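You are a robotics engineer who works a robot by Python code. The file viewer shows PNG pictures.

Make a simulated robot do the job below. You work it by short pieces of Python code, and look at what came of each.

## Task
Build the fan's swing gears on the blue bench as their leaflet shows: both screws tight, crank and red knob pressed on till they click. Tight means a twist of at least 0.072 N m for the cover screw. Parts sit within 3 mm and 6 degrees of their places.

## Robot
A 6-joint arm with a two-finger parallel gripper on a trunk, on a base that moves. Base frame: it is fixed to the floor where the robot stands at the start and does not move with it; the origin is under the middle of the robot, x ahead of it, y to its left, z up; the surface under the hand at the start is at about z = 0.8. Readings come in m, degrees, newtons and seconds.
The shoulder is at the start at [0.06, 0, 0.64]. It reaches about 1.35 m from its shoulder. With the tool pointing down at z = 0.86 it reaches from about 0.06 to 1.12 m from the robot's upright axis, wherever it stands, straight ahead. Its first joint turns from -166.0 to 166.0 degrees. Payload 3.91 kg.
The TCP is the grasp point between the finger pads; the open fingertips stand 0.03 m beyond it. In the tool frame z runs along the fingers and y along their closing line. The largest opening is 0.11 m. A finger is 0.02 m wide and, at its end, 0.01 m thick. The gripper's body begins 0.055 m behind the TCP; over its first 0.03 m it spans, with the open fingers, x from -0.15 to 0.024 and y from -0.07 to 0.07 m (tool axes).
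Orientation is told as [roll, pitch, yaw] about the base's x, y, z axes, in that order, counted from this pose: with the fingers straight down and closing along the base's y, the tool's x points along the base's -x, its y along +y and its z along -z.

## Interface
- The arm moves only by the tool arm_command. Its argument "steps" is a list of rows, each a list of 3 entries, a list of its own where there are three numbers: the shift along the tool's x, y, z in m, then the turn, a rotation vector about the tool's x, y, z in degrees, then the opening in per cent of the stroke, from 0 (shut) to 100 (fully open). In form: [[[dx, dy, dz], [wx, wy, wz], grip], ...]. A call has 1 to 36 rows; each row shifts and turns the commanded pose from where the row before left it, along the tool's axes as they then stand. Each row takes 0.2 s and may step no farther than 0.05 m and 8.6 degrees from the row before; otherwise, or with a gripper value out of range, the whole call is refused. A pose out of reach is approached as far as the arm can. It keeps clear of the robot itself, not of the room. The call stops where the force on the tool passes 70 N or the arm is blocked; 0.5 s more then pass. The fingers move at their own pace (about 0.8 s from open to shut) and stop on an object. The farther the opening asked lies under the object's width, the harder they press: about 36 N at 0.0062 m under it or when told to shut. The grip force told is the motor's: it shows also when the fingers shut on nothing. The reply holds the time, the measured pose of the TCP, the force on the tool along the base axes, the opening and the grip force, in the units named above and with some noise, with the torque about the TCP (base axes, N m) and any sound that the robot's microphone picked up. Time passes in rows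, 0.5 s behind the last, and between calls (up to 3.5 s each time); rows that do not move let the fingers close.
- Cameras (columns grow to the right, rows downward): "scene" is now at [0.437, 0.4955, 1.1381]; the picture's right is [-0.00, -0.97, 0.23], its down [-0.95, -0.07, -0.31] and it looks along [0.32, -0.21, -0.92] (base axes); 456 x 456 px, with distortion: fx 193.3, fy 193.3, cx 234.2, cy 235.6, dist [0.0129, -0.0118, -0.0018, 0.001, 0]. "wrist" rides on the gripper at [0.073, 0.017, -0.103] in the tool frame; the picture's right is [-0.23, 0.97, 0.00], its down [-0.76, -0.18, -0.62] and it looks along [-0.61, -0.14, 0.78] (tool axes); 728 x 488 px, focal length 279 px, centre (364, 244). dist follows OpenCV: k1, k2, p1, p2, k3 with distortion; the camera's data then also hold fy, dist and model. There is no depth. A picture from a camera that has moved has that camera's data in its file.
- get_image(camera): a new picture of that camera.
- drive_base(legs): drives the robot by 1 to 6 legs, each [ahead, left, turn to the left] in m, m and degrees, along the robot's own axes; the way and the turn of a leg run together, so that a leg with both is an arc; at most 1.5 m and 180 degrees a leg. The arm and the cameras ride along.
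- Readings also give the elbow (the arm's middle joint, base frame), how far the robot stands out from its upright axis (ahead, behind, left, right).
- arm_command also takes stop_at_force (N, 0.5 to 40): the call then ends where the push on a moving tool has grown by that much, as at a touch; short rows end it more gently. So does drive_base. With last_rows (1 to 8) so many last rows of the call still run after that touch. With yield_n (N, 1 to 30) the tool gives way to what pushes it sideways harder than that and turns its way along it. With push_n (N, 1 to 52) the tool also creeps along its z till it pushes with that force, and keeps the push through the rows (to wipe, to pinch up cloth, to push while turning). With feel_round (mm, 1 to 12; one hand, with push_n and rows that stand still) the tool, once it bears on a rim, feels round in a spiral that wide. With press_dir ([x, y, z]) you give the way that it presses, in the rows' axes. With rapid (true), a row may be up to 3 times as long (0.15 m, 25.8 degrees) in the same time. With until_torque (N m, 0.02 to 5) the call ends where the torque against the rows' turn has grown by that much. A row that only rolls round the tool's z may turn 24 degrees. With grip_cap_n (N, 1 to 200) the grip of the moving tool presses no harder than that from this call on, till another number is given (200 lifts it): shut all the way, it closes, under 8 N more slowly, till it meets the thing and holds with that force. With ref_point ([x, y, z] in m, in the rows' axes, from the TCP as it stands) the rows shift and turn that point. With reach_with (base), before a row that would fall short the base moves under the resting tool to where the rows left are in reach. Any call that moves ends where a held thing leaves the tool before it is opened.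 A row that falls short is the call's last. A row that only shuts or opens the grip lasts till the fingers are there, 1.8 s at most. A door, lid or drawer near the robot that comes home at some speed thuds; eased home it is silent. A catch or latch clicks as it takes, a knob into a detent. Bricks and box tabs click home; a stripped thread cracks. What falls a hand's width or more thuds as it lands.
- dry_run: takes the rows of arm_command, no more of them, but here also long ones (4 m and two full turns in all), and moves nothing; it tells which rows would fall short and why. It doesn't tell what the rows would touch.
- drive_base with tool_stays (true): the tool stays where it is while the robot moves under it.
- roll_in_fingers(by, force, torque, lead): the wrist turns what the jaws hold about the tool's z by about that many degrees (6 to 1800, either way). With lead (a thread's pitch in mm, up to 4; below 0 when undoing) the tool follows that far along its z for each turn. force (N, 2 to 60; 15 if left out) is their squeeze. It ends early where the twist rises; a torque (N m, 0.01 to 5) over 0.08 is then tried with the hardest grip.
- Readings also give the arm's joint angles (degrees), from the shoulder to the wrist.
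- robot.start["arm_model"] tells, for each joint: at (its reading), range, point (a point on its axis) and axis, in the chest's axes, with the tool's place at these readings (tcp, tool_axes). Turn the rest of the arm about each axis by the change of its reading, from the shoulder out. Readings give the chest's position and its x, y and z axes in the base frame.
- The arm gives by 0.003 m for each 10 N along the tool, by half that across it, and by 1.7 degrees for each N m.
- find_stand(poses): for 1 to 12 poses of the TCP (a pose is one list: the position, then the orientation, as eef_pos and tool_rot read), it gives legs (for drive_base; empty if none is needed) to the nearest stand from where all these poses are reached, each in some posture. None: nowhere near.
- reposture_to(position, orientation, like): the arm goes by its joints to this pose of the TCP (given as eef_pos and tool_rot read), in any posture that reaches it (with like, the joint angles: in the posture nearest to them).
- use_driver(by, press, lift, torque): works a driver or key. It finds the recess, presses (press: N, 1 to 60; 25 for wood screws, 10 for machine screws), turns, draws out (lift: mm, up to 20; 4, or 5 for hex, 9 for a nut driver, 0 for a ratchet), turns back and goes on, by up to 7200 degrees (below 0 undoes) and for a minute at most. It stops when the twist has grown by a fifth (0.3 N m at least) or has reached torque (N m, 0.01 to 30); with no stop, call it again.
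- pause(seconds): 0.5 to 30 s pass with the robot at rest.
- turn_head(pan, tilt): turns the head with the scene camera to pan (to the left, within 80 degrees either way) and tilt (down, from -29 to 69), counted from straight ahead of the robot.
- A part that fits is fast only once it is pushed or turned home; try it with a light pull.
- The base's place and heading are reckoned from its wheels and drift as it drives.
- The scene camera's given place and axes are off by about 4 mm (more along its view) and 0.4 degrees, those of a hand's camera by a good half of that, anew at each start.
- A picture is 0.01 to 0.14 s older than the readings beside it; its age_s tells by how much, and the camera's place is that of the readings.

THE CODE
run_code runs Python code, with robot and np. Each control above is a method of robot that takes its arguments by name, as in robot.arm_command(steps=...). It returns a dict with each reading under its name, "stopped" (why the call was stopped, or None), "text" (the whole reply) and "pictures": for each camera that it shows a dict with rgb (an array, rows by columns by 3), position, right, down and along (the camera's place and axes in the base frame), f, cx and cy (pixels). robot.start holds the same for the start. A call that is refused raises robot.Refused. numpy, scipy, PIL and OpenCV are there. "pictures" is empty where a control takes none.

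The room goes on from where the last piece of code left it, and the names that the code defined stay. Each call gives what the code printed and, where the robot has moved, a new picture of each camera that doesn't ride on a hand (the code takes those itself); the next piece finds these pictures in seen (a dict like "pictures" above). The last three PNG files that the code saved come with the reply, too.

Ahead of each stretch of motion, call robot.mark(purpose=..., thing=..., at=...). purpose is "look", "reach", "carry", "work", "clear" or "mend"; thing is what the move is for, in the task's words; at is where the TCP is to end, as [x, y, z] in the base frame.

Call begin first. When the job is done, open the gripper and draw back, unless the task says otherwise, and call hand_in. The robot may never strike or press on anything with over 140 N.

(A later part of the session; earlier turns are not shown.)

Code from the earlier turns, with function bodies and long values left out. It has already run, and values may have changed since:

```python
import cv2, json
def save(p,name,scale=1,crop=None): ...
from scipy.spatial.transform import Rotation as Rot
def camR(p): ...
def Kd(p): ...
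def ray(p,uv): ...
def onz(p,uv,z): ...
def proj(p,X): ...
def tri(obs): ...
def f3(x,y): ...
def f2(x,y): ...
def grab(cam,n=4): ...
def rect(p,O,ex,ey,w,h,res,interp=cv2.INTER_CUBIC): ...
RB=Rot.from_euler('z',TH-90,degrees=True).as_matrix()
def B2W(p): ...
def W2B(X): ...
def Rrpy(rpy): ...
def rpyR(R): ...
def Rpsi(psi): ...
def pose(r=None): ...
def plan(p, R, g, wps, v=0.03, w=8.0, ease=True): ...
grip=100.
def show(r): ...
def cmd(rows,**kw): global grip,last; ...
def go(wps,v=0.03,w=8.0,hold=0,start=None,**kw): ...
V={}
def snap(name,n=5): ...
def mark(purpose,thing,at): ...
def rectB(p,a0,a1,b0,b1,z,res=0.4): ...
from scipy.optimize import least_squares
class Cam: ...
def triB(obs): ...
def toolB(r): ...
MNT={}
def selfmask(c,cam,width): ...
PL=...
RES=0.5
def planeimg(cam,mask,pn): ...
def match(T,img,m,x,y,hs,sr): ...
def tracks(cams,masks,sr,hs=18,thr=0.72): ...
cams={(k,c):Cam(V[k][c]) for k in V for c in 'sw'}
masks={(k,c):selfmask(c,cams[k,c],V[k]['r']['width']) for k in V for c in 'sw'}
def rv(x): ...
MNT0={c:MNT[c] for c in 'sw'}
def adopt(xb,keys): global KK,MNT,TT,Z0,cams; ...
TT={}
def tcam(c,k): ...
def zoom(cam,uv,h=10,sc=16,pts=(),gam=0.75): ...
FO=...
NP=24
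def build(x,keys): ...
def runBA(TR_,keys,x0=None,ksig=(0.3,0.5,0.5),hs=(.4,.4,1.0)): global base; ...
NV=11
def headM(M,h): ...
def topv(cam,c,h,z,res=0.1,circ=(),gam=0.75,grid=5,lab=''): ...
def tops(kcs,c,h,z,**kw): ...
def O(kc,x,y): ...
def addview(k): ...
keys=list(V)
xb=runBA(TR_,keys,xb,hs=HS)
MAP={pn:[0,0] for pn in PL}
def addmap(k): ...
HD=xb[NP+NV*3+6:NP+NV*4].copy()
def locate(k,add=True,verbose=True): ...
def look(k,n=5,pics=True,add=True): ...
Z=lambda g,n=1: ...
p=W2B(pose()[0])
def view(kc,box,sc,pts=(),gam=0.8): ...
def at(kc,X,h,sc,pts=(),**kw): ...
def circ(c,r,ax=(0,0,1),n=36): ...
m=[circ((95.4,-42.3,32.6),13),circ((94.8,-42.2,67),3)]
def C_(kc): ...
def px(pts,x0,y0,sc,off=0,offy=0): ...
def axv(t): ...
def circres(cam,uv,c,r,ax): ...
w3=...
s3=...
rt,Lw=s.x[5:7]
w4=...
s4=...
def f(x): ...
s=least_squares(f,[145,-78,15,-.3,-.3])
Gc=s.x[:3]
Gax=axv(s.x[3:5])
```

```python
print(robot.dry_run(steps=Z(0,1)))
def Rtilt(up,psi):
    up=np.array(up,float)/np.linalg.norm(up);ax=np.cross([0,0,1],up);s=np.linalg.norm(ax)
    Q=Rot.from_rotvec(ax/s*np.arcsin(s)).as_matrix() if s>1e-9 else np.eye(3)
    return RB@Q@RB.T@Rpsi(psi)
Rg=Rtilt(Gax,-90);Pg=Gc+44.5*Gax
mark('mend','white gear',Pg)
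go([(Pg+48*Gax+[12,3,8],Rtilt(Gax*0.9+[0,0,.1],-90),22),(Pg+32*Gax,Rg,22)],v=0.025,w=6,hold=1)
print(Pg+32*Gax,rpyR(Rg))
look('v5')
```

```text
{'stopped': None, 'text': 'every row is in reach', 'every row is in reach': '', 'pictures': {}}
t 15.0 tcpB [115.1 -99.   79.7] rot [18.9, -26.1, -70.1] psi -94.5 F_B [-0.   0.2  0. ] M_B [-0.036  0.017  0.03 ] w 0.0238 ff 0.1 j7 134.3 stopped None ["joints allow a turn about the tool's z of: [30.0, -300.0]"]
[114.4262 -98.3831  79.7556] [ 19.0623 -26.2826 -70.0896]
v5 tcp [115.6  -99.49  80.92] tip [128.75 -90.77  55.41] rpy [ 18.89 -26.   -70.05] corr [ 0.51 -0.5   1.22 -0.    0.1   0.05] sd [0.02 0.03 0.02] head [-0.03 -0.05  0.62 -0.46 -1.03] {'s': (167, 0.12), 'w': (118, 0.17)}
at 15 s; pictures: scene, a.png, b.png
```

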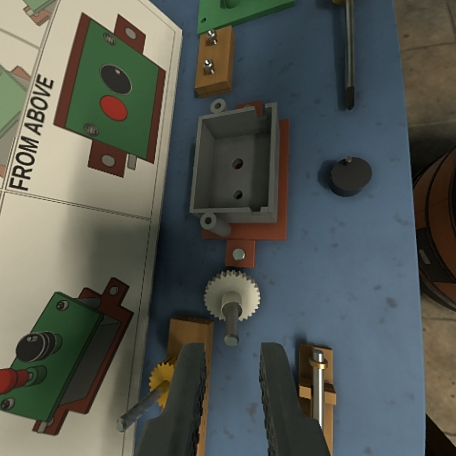

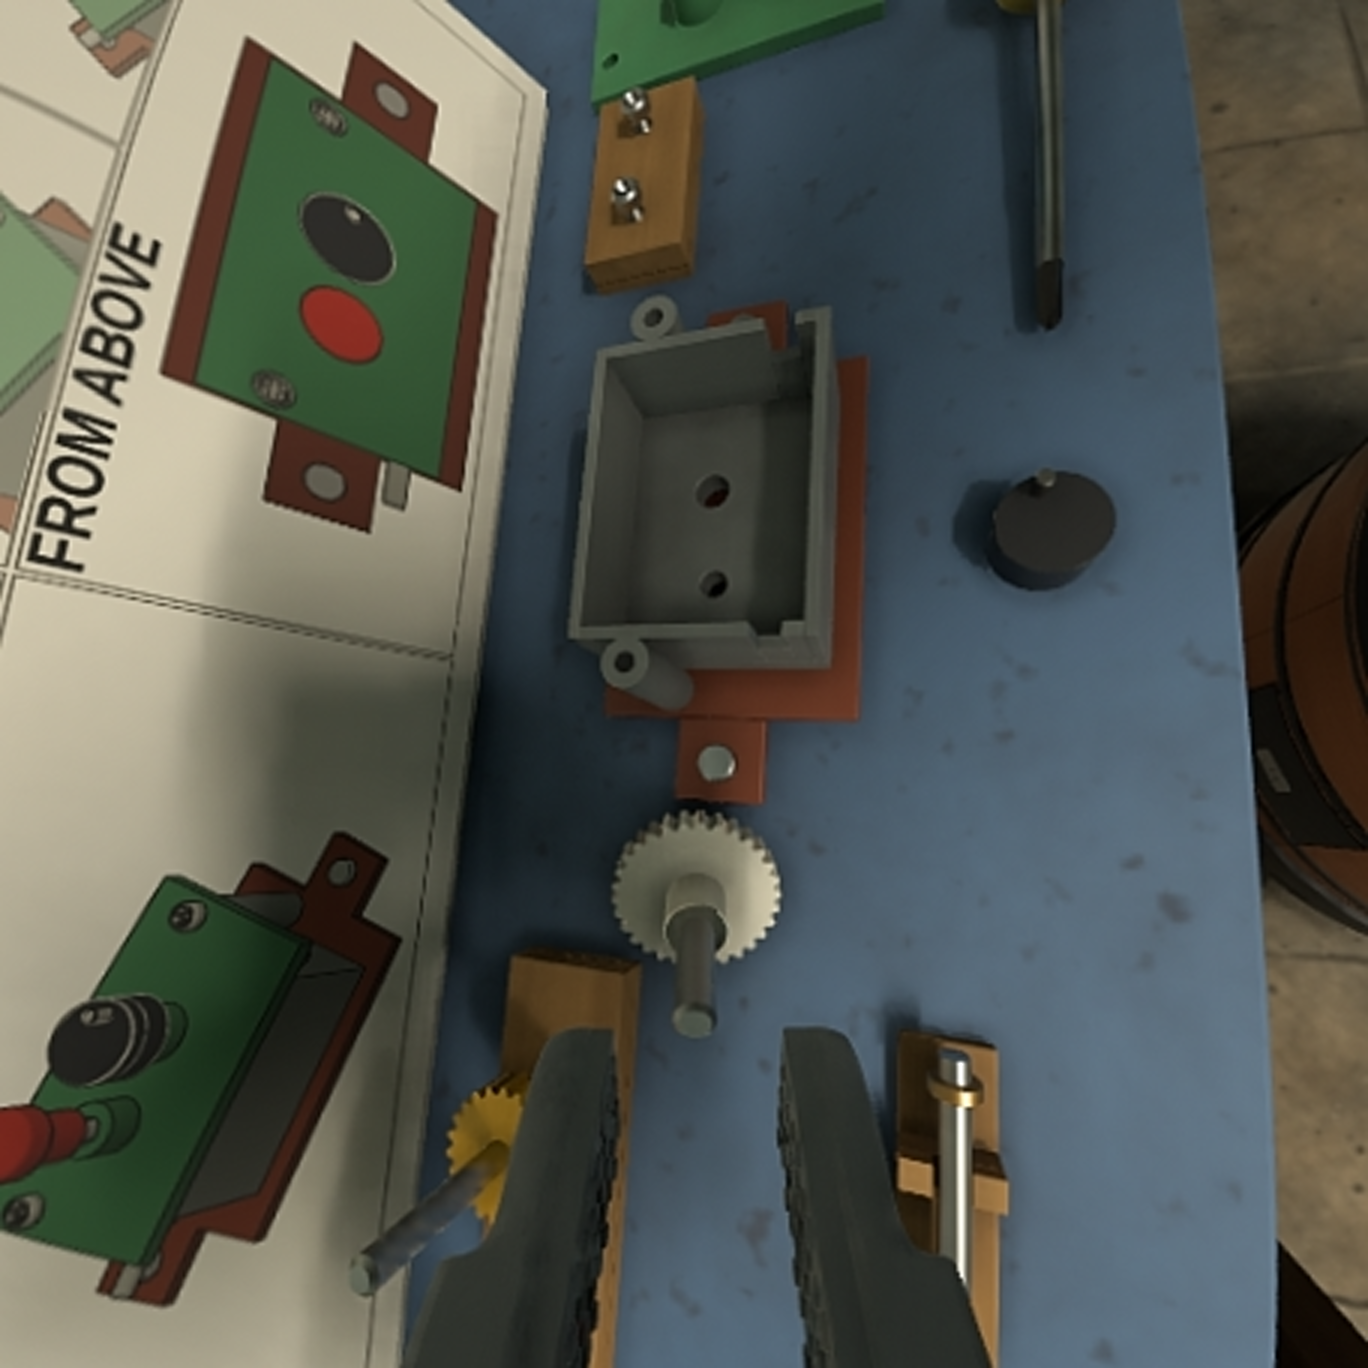

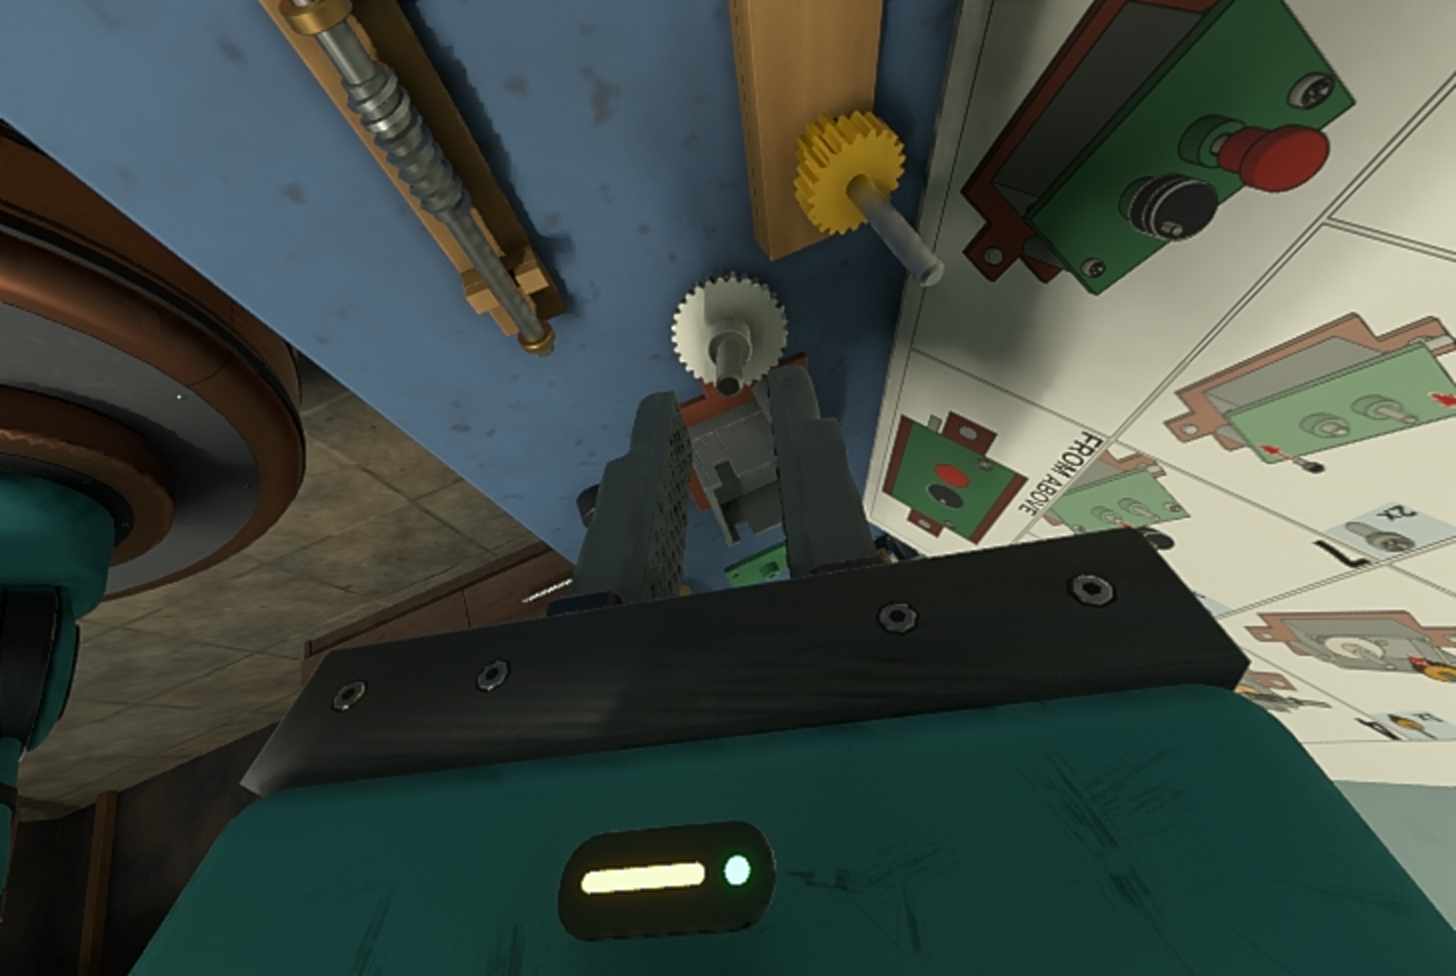

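```python
NP=27
def build(x,keys):
    M={c:(MNT0[c][0]+x[6*i:6*i+3],rv(x[6*i+3:6*i+6])@MNT0[c][1]) for i,c in enumerate('sw')}
    pl={'bench':(np.array([0,0,x[12]]),np.array([0,0,1.])),'leaf':(np.array([0,x[13],0]),rv([x[14],0,x[15]])@np.array([0,-np.cos(np.radians(31)),np.sin(np.radians(31))]))}
    cs={};T={}
    for i,k in enumerate(keys):
        p,R=toolB(V[k]['r']); d=x[NP+NV*i:NP+NV*(i+1)]; p=p+d[:3];R=rv(d[3:6])@R;T[k]=(p,R)
        for j,c in enumerate('sw'):
            m=headM(M[c],d[6:]) if c=='s' else M[c]
            q=base[k,c].copy();q.C=p+R@m[0]+(x[24:27] if c=='s' else 0);q.R=R@m[1];q.K=q.K.copy();e=x[16+3*j:19+3*j];q.K[0,0]+=e[0];q.K[1,1]+=e[0];q.K[0,2]+=e[1];q.K[1,2]+=e[2];cs[k,c]=q
    return M,pl,cs,T
def runBA(TR_,keys,x0=None,ksig=(0.3,0.5,0.5),hs=(.03,.03,.1,.1,.1)):
    global base
    base={(k,c):Cam(V[k][c]) for k in keys for c in 'sw'}
    ob={kc:[(i,uv) for i,t in enumerate(TR_) for k,uv in t[2] if k==kc] for kc in base}
    ob={kc:(np.array([o[0] for o in v]),np.array([o[1] for o in v])) for kc,v in ob.items() if v}
    pn=[t[0] for t in TR_]; isb=np.array([p=='bench' for p in pn])[:,None]
    def res(x,raw=False):
        M,pl,cs,T=build(x,keys)
        O=np.where(isb,pl['bench'][0],pl['leaf'][0]);N=np.where(isb,pl['bench'][1],pl['leaf'][1])
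        S=np.zeros((len(pn),3));Wt=np.zeros(len(pn))
        for kc,(ii,uv) in ob.items():
            v=cs[kc].ray(uv);t=((O[ii]-cs[kc].C)*N[ii]).sum(1)/(v*N[ii]).sum(1);w=(cs[kc].K[0,0]/t)**2
            S[ii]+=(cs[kc].C+v*t[:,None])*w[:,None];Wt[ii]+=w
        X=S/Wt[:,None]
        rr={kc:cs[kc].proj(X[ii])-uv for kc,(ii,uv) in ob.items()}
        fr=np.array([cs[k,c].proj(T[k][0]+T[k][1]@np.array([sx*(10+x[22]),sy*(V[k]['r']['width']*500+x[23]),30]))-uv for k,c,sx,sy,uv in FO if k in keys])
        if raw: return rr,X,fr
        r=np.concatenate([a.ravel() for a in rr.values()])/0.15
        r=np.sign(r)*np.sqrt(np.log1p(r*r))
        pri=np.r_[x[:3]/4,x[3:6]/0.4,x[6:9]/2.5,x[9:12]/0.3,x[12:16]/20,(x[16:22]-[0,-.5,-.5,0,-.5,-.5])/np.tile(ksig,2),x[22:24]/2,x[24:27]/4,x[NP:]/np.tile([.4,.4,.4,.1,.1,.1,*hs],len(keys))]
        return np.r_[r,pri,fr.ravel()/0.35]
    x=np.zeros(NP+NV*len(keys))
    if x0 is not None: x[:len(x0)]=x0
    s=least_squares(res,x,x_scale='jac',max_nfev=40)
    rr,X,fr=res(s.x,True); sd=np.sqrt(np.diag(np.linalg.inv(s.jac.T@s.jac)))
    print('cost',s.cost,{kc[0]+kc[1]:(len(r),round(float(np.median(np.linalg.norm(r,axis=1))),2)) for kc,r in rr.items()})
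    print('s',s.x[:6].round(2),sd[:6].round(2),'wo',s.x[24:27].round(2));print('w',s.x[6:12].round(2),sd[6:12].round(2));print('pl',s.x[12:16].round(2),sd[12:16].round(2),'K',s.x[16:22].round(2),'fing',s.x[22:24].round(2));print(s.x[NP:].reshape(-1,NV).round(2));print(fr.round(1).tolist())
    return s.x
keys=list(V)
TR_=tracks(cams,masks,5,thr=0.7); xb=runBA(TR_,keys,xb[:24]); adopt(xb,keys); WO=xb[24:27]
m=[circ(Gc,rt,Gax),circ(Gc+Lw*Gax,2.8,Gax)]
save(np.hstack([at('v5w',Gc+12*Gax,(42,50),8,m),at('v5s',Gc+12*Gax,(42,50),8,m)]),'a.png')
```

```text
cost 223.11972201391376 {'v0s': (85, 0.07), 'v0w': (22, 0.03), 'v1s': (107, 0.06), 'v1w': (85, 0.05), 'v2s': (109, 0.05), 'v2w': (77, 0.05), 'v3s': (66, 0.09), 'v3w': (34, 0.05), 'v4s': (92, 0.07), 'v4w': (60, 0.06), 'v5s': (88, 0.06), 'v5w': (60, 0.08)}
s [-4.1   0.18 -4.06  0.09 -0.41  0.21] [0.2  0.23 0.33 0.04 0.05 0.06] wo [-1.34 -0.38 -1.45]
w [ 4.12  0.03 -1.06  0.19  0.12 -0.12] [0.17 0.15 0.22 0.05 0.06 0.06]
pl [-0.79 -1.53  1.03  0.21] [0.26 0.33 0.05 0.07] K [ 0.08 -0.44 -0.56  0.05 -0.71 -0.34] fing [-0.15  0.72]
[[ 0.   -0.17 -0.4   0.03  0.1  -0.02 -0.01  0.   -0.01 -0.01 -0.05]
 [-0.59 -0.03 -0.13  0.05 -0.14  0.   -0.01  0.01  0.01 -0.01 -0.  ]
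 [-0.18  0.61 -0.69 -0.07  0.01  0.03 -0.01 -0.01 -0.04 -0.    0.01]
 [-0.02  0.3   0.26 -0.06 -0.   -0.02  0.01 -0.01 -0.03  0.02  0.02]
 [ 0.56 -0.36  0.04 -0.04  0.03  0.1   0.01  0.03  0.08  0.01  0.05]
 [ 0.22 -0.35  0.92  0.02  0.07  0.05  0.   -0.02 -0.01 -0.01 -0.03]]
[[0.4, 0.2], [-0.2, -0.2], [0.4, -0.2], [-0.4, 0.1], [-0.0, -0.1], [0.4, 0.1], [0.1, -0.2], [-0.0, 0.2], [0.3, 0.0], [0.2, -0.3], [0.4, -0.3], [-0.6, 0.1], [0.2, -0.3], [0.0, -0.3], [-0.5, 0.2]]
at 15 s; pictures: a.png
```

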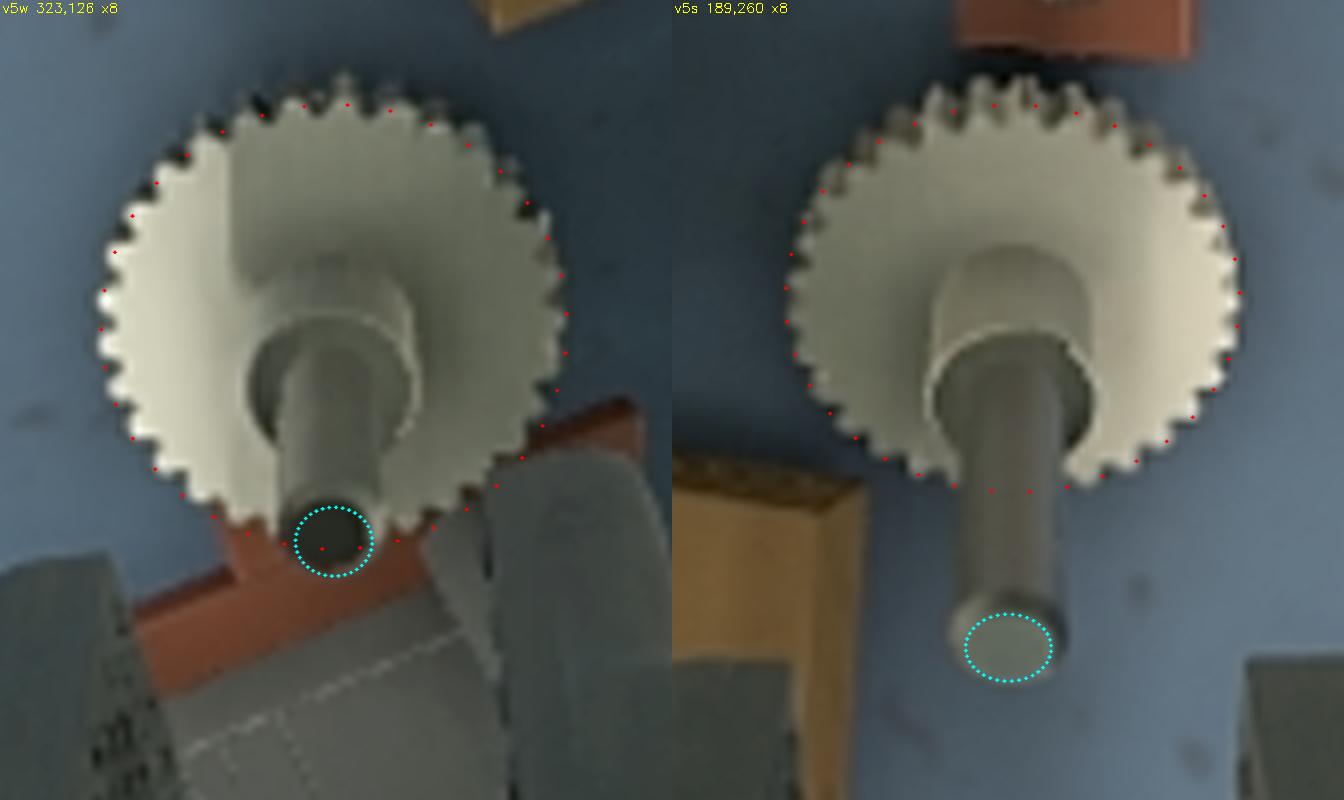

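```python
MAP={pn:[0,0] for pn in PL}
for k in keys: addmap(k)
def addview(k):
    p,R=toolB(V[k]['r']); TT[k]=(p,R)
    for c in 'sw':
        q=Cam(V[k][c]);q.K=KK[c];q.C=p+R@MNT[c][0]+(WO if c=='s' else 0);q.R=R@MNT[c][1];cams[k,c]=q;masks[k,c]=selfmask(c,q,V[k]['r']['width'])
def locate(k,add=True,verbose=True):
    addview(k); p0,R0_=toolB(V[k]['r']); x=np.zeros(11)
    def mk(x):
        p=p0+x[:3];R=rv(x[3:6])@R0_;cs={}
        for c in 'sw':
            m=headM(MNT[c],x[6:]) if c=='s' else MNT[c];q=cams[k,c].copy();q.C=p+R@m[0]+(WO if c=='s' else 0);q.R=R@m[1];cs[c]=q
        return p,R,cs
    for it,sr in enumerate((10,4)):
        p,R,cs=mk(x);ob={c:([],[]) for c in 'sw'};hs=16
        for pn,P in PL.items():
            M=(MAP[pn][0]/np.maximum(MAP[pn][1],1e-6)).astype(np.float32);mm=MAP[pn][1]>0.3
            for c in 'sw':
                d,m=planeimg(cs[c],masks[k,c],pn);H,W=d.shape;st=20 if pn=='bench' else 30
                for y in range(hs+2,H-hs-2,st):
                    for xx in range(hs+2,W-hs-2,st):
                        sl=np.s_[y-hs:y+hs+1,xx-hs:xx+hs+1]
                        if mm[sl].mean()<0.98 or m[sl].mean()<0.97 or M[sl].std()<(0.005 if pn=='bench' else 0.03): continue
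                        r=match(M[sl],d,m,xx,y,hs,sr)
                        if r and r[2]>(0.7 if pn=='bench' else 0.85):
                            ob[c][0].append(P['O']+RES*(xx*P['ex']+y*P['ey']));ob[c][1].append(cs[c].proj(P['O']+RES*(r[0]*P['ex']+r[1]*P['ey'])))
        ob={c:(np.array(v[0]),np.array(v[1])) for c,v in ob.items() if v[0]}
        def res(x,raw=False):
            cs=mk(x)[2];rr={c:cs[c].proj(X)-uv for c,(X,uv) in ob.items()}
            if raw: return rr
            r=np.concatenate([a.ravel() for a in rr.values()]+[np.zeros(0)])/0.15
            return np.r_[np.sign(r)*np.sqrt(np.log1p(r*r)),x/np.array([.8,.8,.8,.15,.15,.15,.02,.02,.06,.06,.06])]
        if it==0:
            x=least_squares(lambda x:np.r_[np.concatenate([a.ravel() for a in res(x,True).values()]+[np.zeros(0)]),res(x)[-11:]*0.3],x,loss='soft_l1').x
        s=least_squares(res,x);x=s.x
    p,R,cs=mk(x);TT[k]=(p,R)
    for c in 'sw': cams[k,c]=cs[c]
    if verbose: print(k,'tcp',p.round(2),'tip',(p+R[:,2]*30).round(2),'rpy',rpyR(RB@R).round(2),'corr',x[:6].round(2),'head',x[6:].round(2),{c:(len(r),round(float(np.median(np.linalg.norm(r,axis=1))),2)) for c,r in res(x,True).items()})
    if add: addmap(k)
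    return p,R
def true(k): return B2W(TT[k][0]),RB@TT[k][1]
def inT(k,X): return (np.array(X,float)-TT[k][0])@TT[k][1]
def fromT(k,X): return TT[k][0]+np.array(X,float)@TT[k][1].T
top=triB([(C_('v5w'),px((331,538),323,126,8)),(C_('v5s'),px((1008,648),189,260,8,672))]);print(top,inT('v5',top[0]))
Gc=top[0]-Lw*Gax; Pg=Gc+44*Gax
go([(Pg,Rg,17)],v=0.012,hold=1,start=true('v5'))
look('v6',pics=False); print(inT('v6',top[0]),inT('v6',Gc))
```

```text
(array([132.2 , -86.54,  45.24]), [(0.1, -0.0), (0.1, 0.0)]) [ 1.2903  0.7468 41.2157]
t 16.4 tcpB [128.6 -89.3  51.8] rot [18.9, -26.6, -70.0] psi -94.4 F_B [ 0.2 -0.2 -0.1] M_B [ 0.013  0.005 -0.01 ] w 0.0178 ff 0.1 j7 134.9 stopped None ["joints allow a turn about the tool's z of: [30.0, -300.0]"]
v6 tcp [127.87 -88.81  52.35] tip [141.31 -80.1   26.98] rpy [ 18.92 -26.63 -70.06] corr [-0.72  0.49  0.55  0.02 -0.03 -0.05] head [ 0.01 -0.   -0.04 -0.01 -0.03] {'s': (116, 0.1), 'w': (101, 0.13)}
[-0.5091 -0.2039  8.6118] [-0.3102 -0.1262 44.6951]
at 16 s; pictures: scene
```

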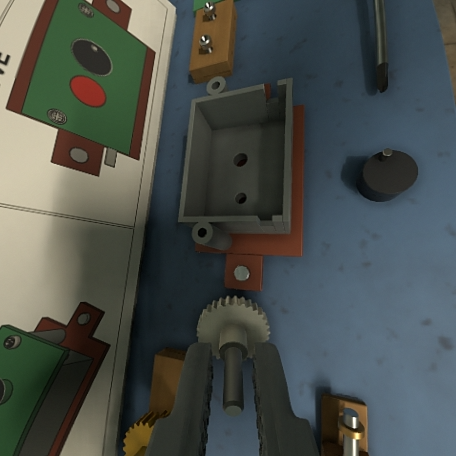

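```python
cmd(Z(0,2),grip_cap_n=25)
look('v7',pics=False,add=False)
mark('carry','white gear',[252.6,-72.7,64])
p=TT['v7'][0]
go([(p+[0,0,10],Rg,0),(p+[22,6,40],Rtilt(Gax+[0,0,1],-90),0)],v=0.015,w=5,hold=1,start=true('v7'))
look('v8',pics=False)
def inhand(ks,m,c,h,sc,fn='a.png'):
    save(np.vstack([np.hstack([at(k+cc,fromT(k,c),h,sc,[fromT(k,P) for P in m]) for k in ks]) for cc in 'ws']),fn)
mW=[circ((-.3,0,44.7),rt),circ((-.5,0,8.6),2.8)]
inhand(['v6','v7','v8'],mW,(0,0,30),(42,62),5)
```

```text
t 17.4 tcpB [129.1 -89.1  51.8] rot [19.0, -26.0, -70.1] psi -94.5 F_B [ 0.2 -0.5  0. ] M_B [-0.014  0.017  0.01 ] w 0.0066 ff 23.2 j7 134.9 stopped None ['mean force: [0.01, 0.19, 0.08]', "joints allow a turn about the tool's z of: [30.0, -300.0]"]
v7 tcp [128.58 -88.66  52.33] tip [141.82 -79.85  26.89] rpy [ 19.13 -26.18 -70.15] corr [-0.55  0.44  0.53  0.1  -0.19  0.01] head [ 0.01 -0.01 -0.01  0.01 -0.05] {'s': (122, 0.1), 'w': (112, 0.11)}
t 19.2 tcpB [149.3 -82.7  91.4] rot [8.9, -13.6, -66.5] psi -90.9 F_B [ 0.1 -0.8 -0.3] M_B [0.012 0.027 0.01 ] w 0.0066 ff 23.5 j7 119.3 stopped None ["joints allow a turn about the tool's z of: [50.0, -290.0]"]
v8 tcp [149.28 -82.53  91.19] tip [156.39 -78.01  62.4 ] rpy [  8.89 -13.74 -66.53] corr [-0.01  0.12 -0.21 -0.01 -0.14 -0.03] head [ 0.   -0.01 -0.05 -0.02 -0.06] {'s': (157, 0.09), 'w': (147, 0.09)}
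at 19 s; pictures: scene, a.png
```

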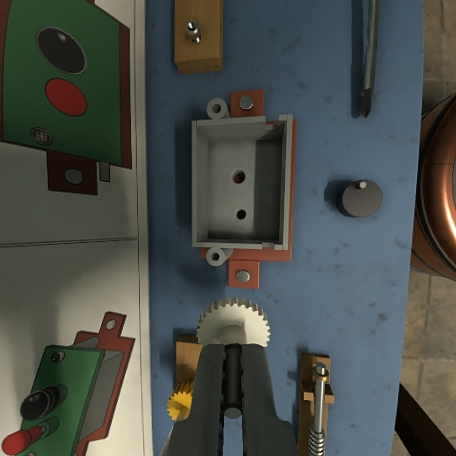

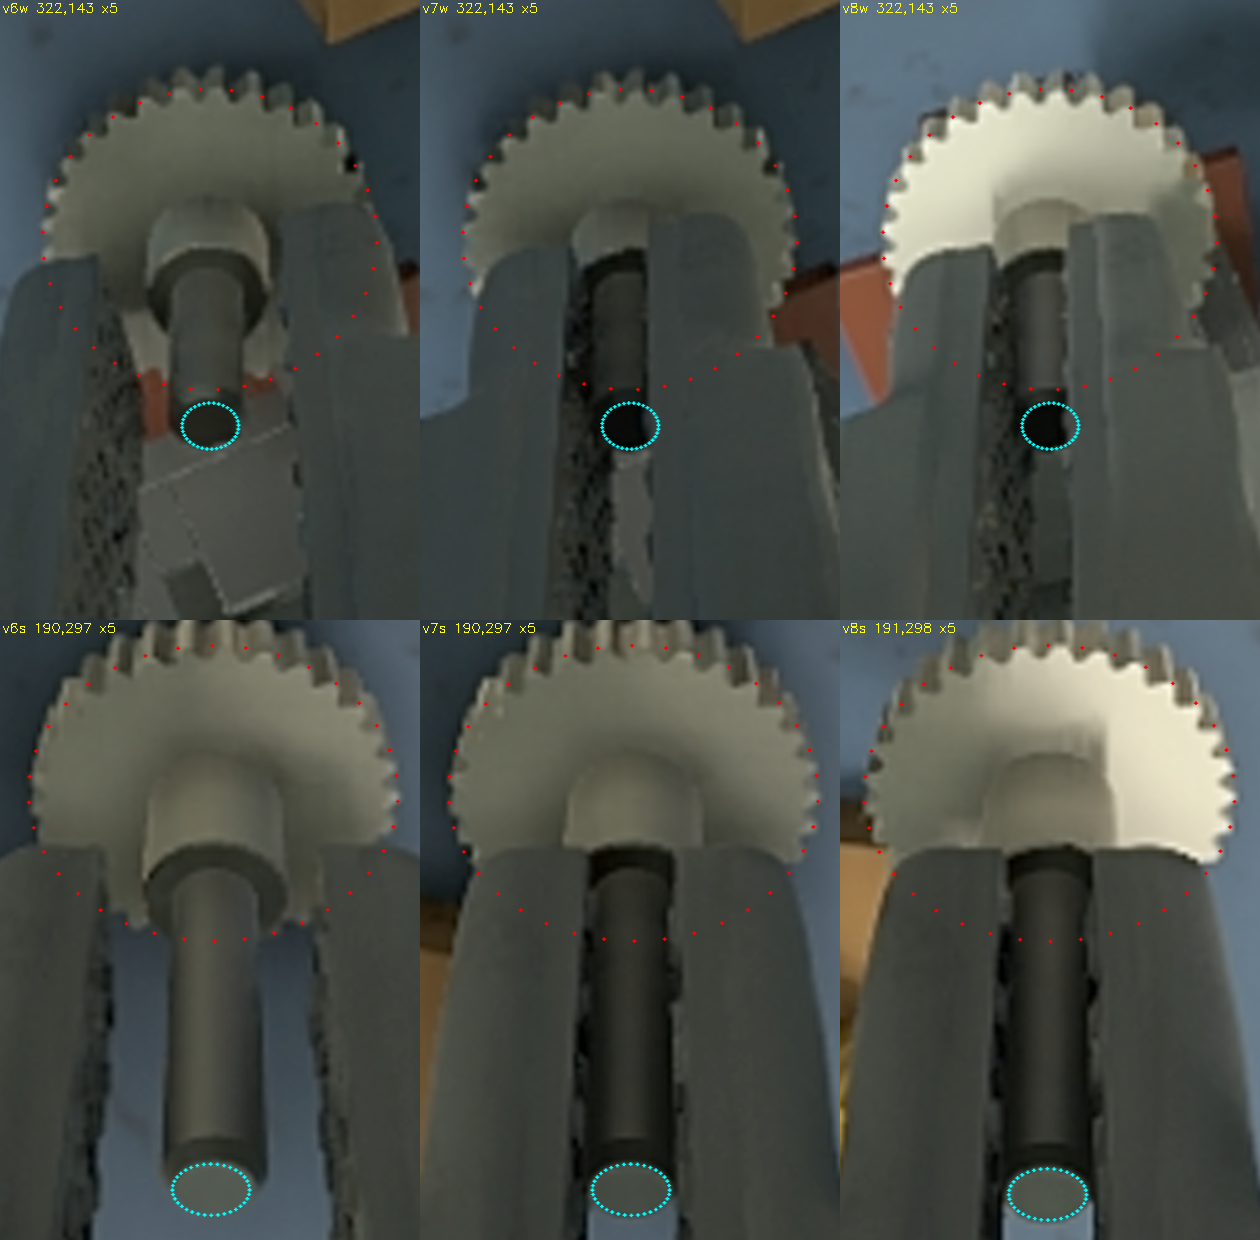

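```python
ks=['v4s','v4w','v5s','v6s','v8s']
save(np.vstack([tops(ks,(252.5,-72.7),7,11,res=0.05,circ=[(252.5,-72.7,4.2)],grid=2),tops(ks,(226.6,-74.5),7,11,res=0.05,circ=[(226.6,-74.5,3.5)],grid=2),
 tops(ks,(200.2,-62.5),7,35.3,res=0.05,circ=[(200.2,-62.5,2.4),(200.2,-62.5,5.9)],grid=2),tops(ks,(285.3,-62.2),7,35.3,res=0.05,circ=[(285.3,-62.2,2.4),(285.3,-62.2,5.9)],grid=2)]),'a.png')
```

```text
at 19 s; pictures: a.png
```

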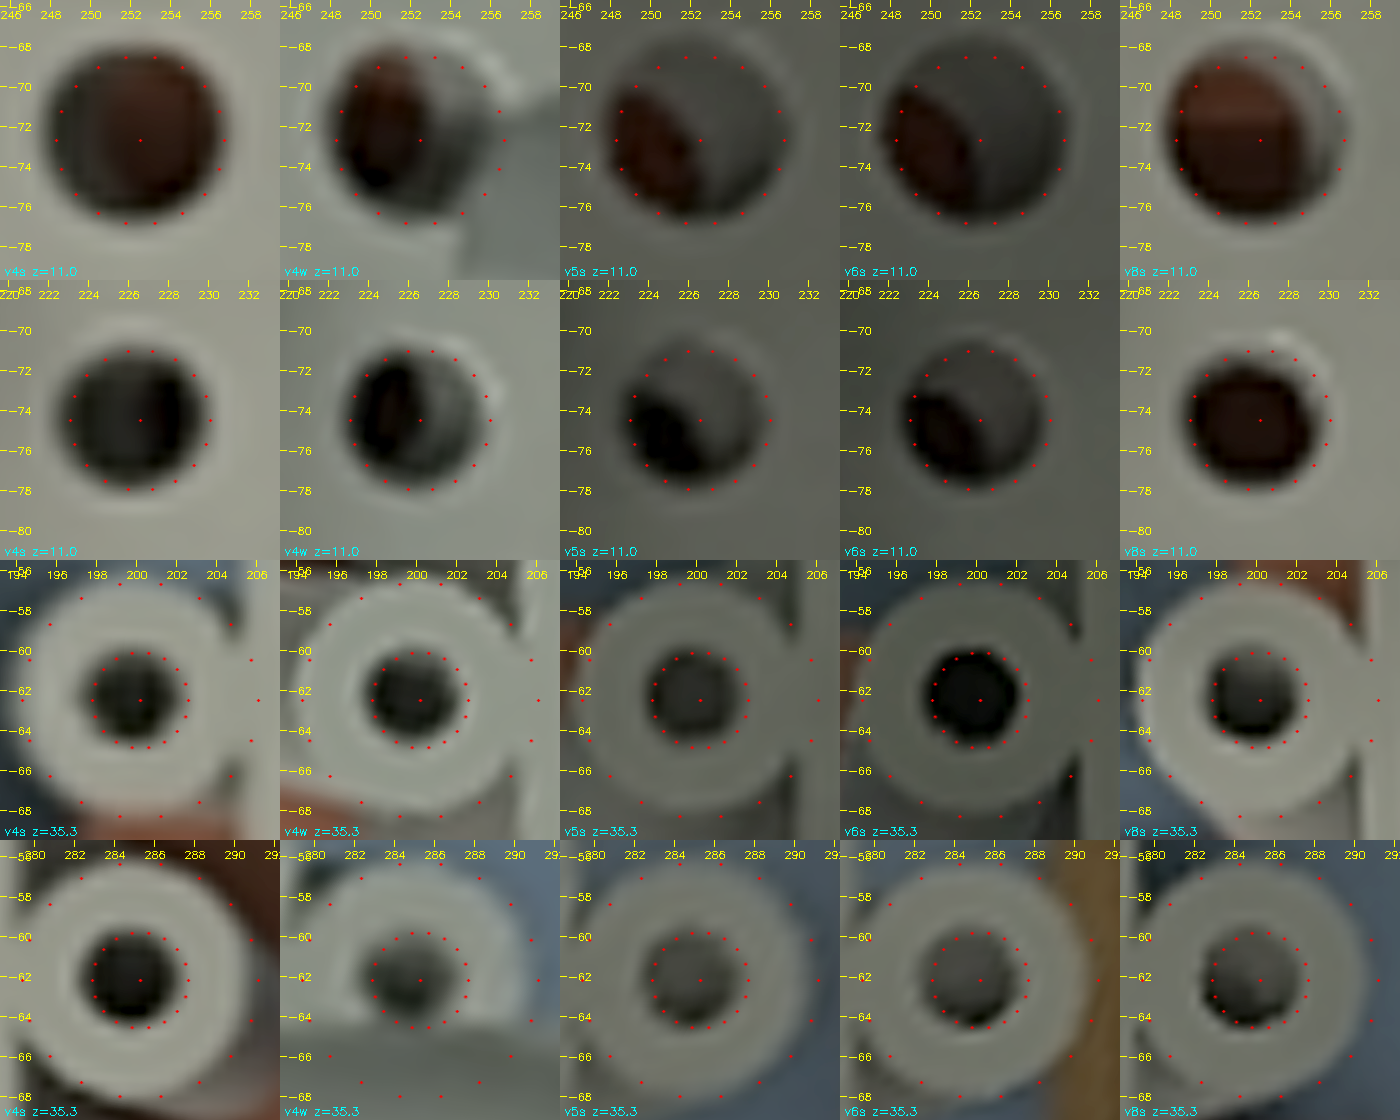

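```python
HR=np.array([252.3,-72.35]);HL=np.array([226.25,-74.25]);SL=np.array([199.75,-62.3]);SR=np.array([284.7,-62.0])
mark('carry','white gear',[252,-72.35,65.7])
go([([180,-77,106],Rtilt(Gax+[0,0,5],-90),0),([235,-72.35,106],-90,0),([252,-72.35,98],-90,0),([252,-72.35,89],-90,0)],v=0.018,w=5,hold=1,start=true('v8'))
look('v9')
inhand(['v8','v9'],mW,(0,0,30),(42,62),5,'c.png')
print(fromT('v9',[-.2,0,61.3]))
```

```text
t 21.2 tcpB [252.7 -72.9  89.5] rot [0.2, 0.0, -65.5] psi -89.9 F_B [ 0.1  0.5 -0.7] M_B [0.026 0.01  0.   ] w 0.0066 ff 23.5 j7 99.5 stopped None ["joints allow a turn about the tool's z of: [70.0, -270.0]"]
v9 tcp [252.12 -72.2   89.66] tip [252.07 -72.1   59.66] rpy [  0.2    0.09 -65.49] corr [-0.63  0.72  0.16  0.    0.09  0.01] head [ 0.   -0.01 -0.06 -0.04 -0.04] {'s': (125, 0.11), 'w': (96, 0.09)}
[252.2236 -71.9856  28.3561]
at 21 s; pictures: scene, a.png, b.png, c.png
```

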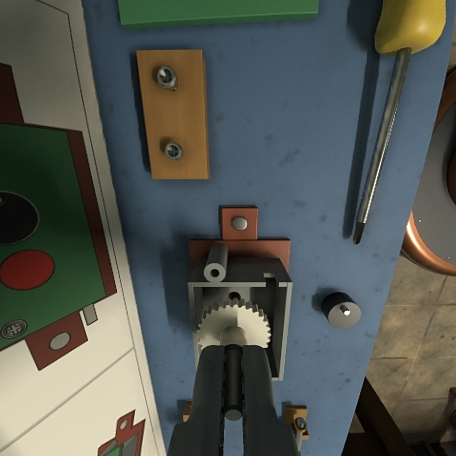

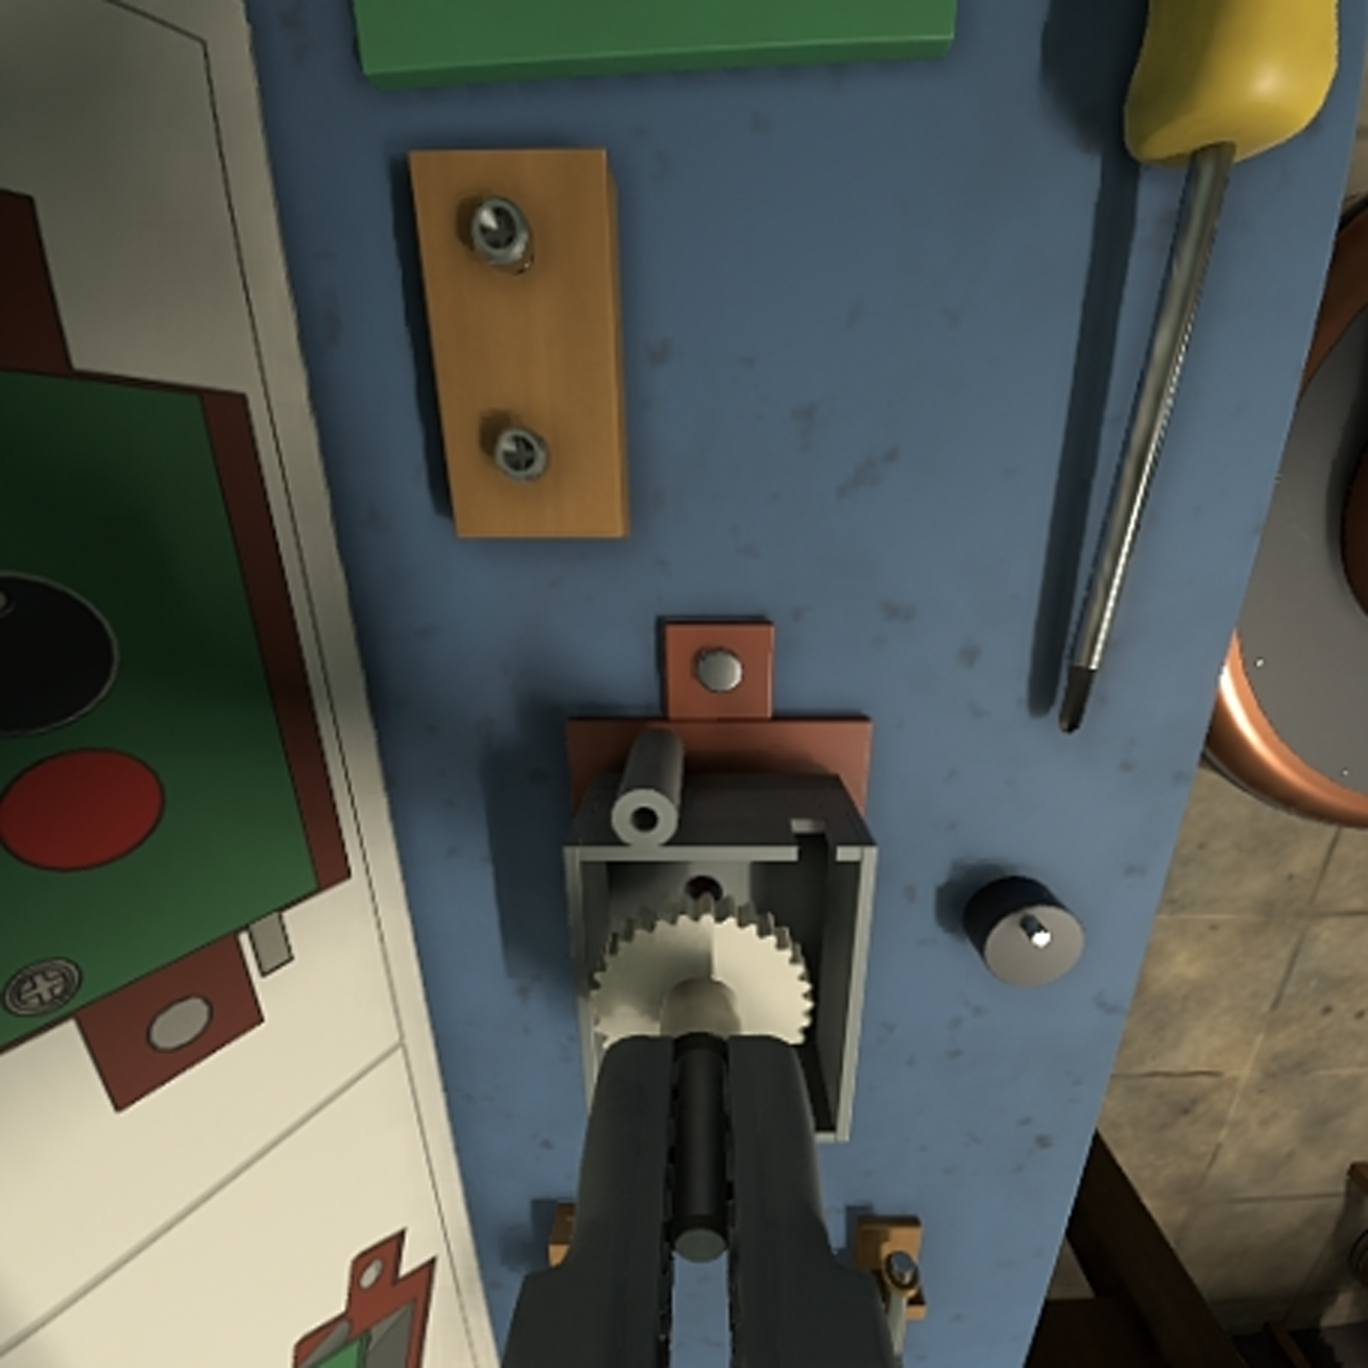

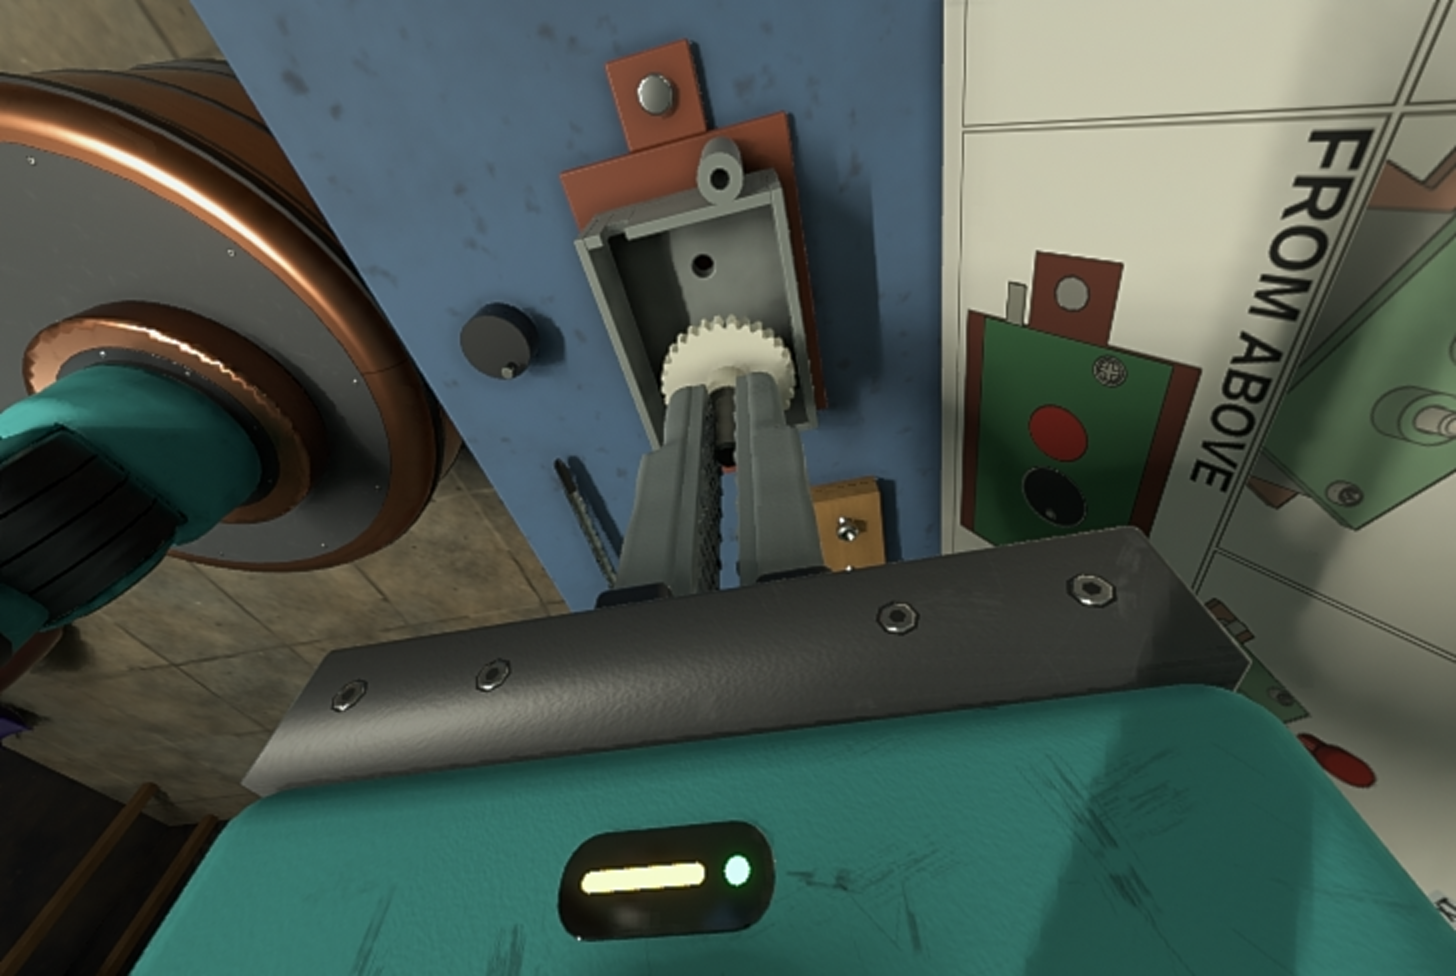

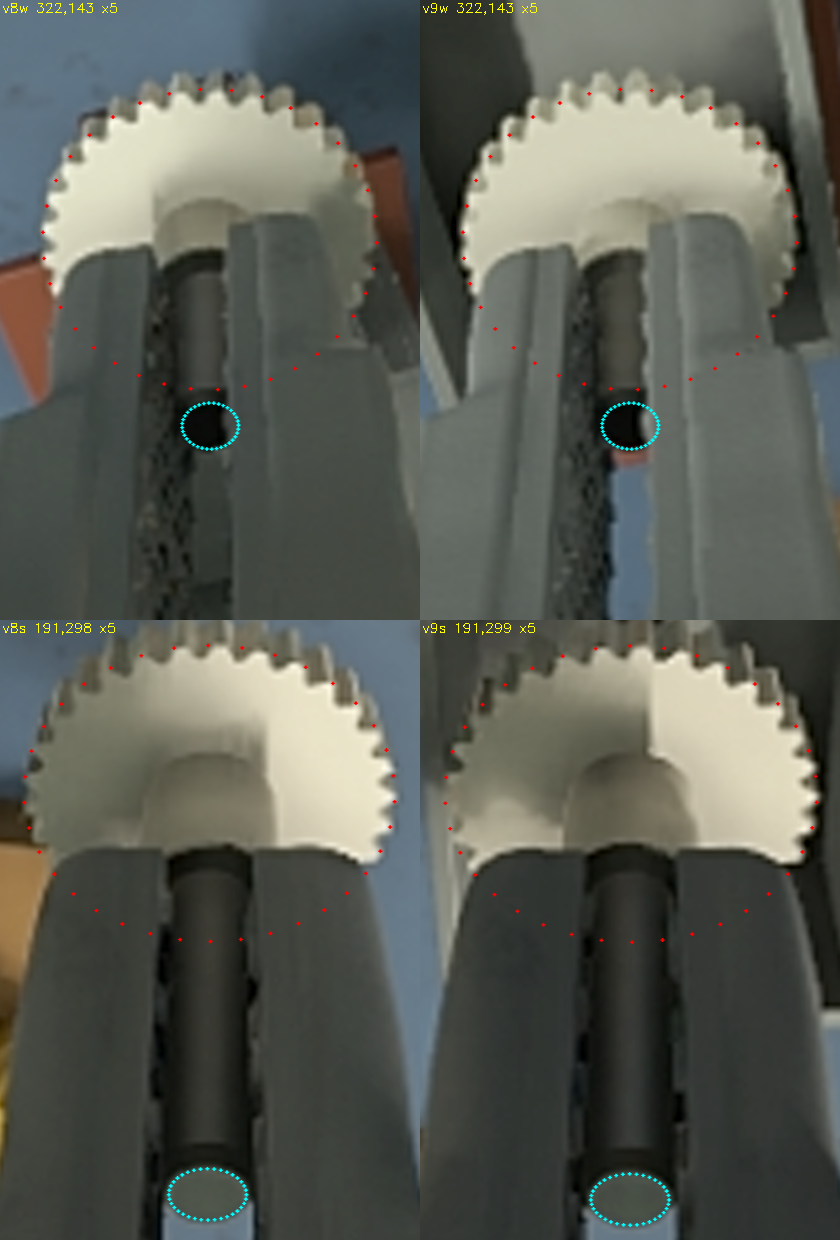

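```python
def rel(d,k=None,v=0.004,g=None,hold=0,dpsi=0,w=8,**kw):
    p,R=true(k) if k else pose()
    rows=plan(p,R,grip,[(p+RB@np.array(d,float)/1000,Rot.from_euler('z',dpsi,degrees=True).as_matrix()@R,grip if g is None else g)],v,w,ease=False)
    return cmd(rows+Z(rows[-1][2],hold),**kw)
rel([0.05,-0.2,-26],'v9',v=0.003,stop_at_force=5)
look('v10',pics=False)
inhand(['v9','v10'],mW,(0,0,30),(42,62),5,'c.png')
```

```text
t 23.9 tcpB [252.  -73.1  66.5] rot [0.2, -0.1, -65.5] psi -89.9 F_B [ 0.7 -0.9  1.6] M_B [-0.012 -0.05   0.02 ] w 0.0066 ff 23.7 j7 99.6 stopped stopped in row 9: the force on the tool changed by as much as was asked; the commanded pose now lies on the row's line, as far along as the tool got ["joints allow a turn about the tool's z of: [70.0, -270.0]", "stopped in row 9: the force on the tool changed by as much as was asked; the commanded pose now lies on the row's line, as far along as the tool got"]
v10 tcp [251.96 -72.25  65.81] tip [251.97 -72.16  35.81] rpy [  0.17  -0.02 -65.49] corr [-0.04  0.88 -0.69 -0.03  0.08  0.01] head [ 0.   -0.   -0.07 -0.04 -0.05] {'s': (96, 0.1), 'w': (82, 0.11)}
at 24 s; pictures: scene, c.png
```

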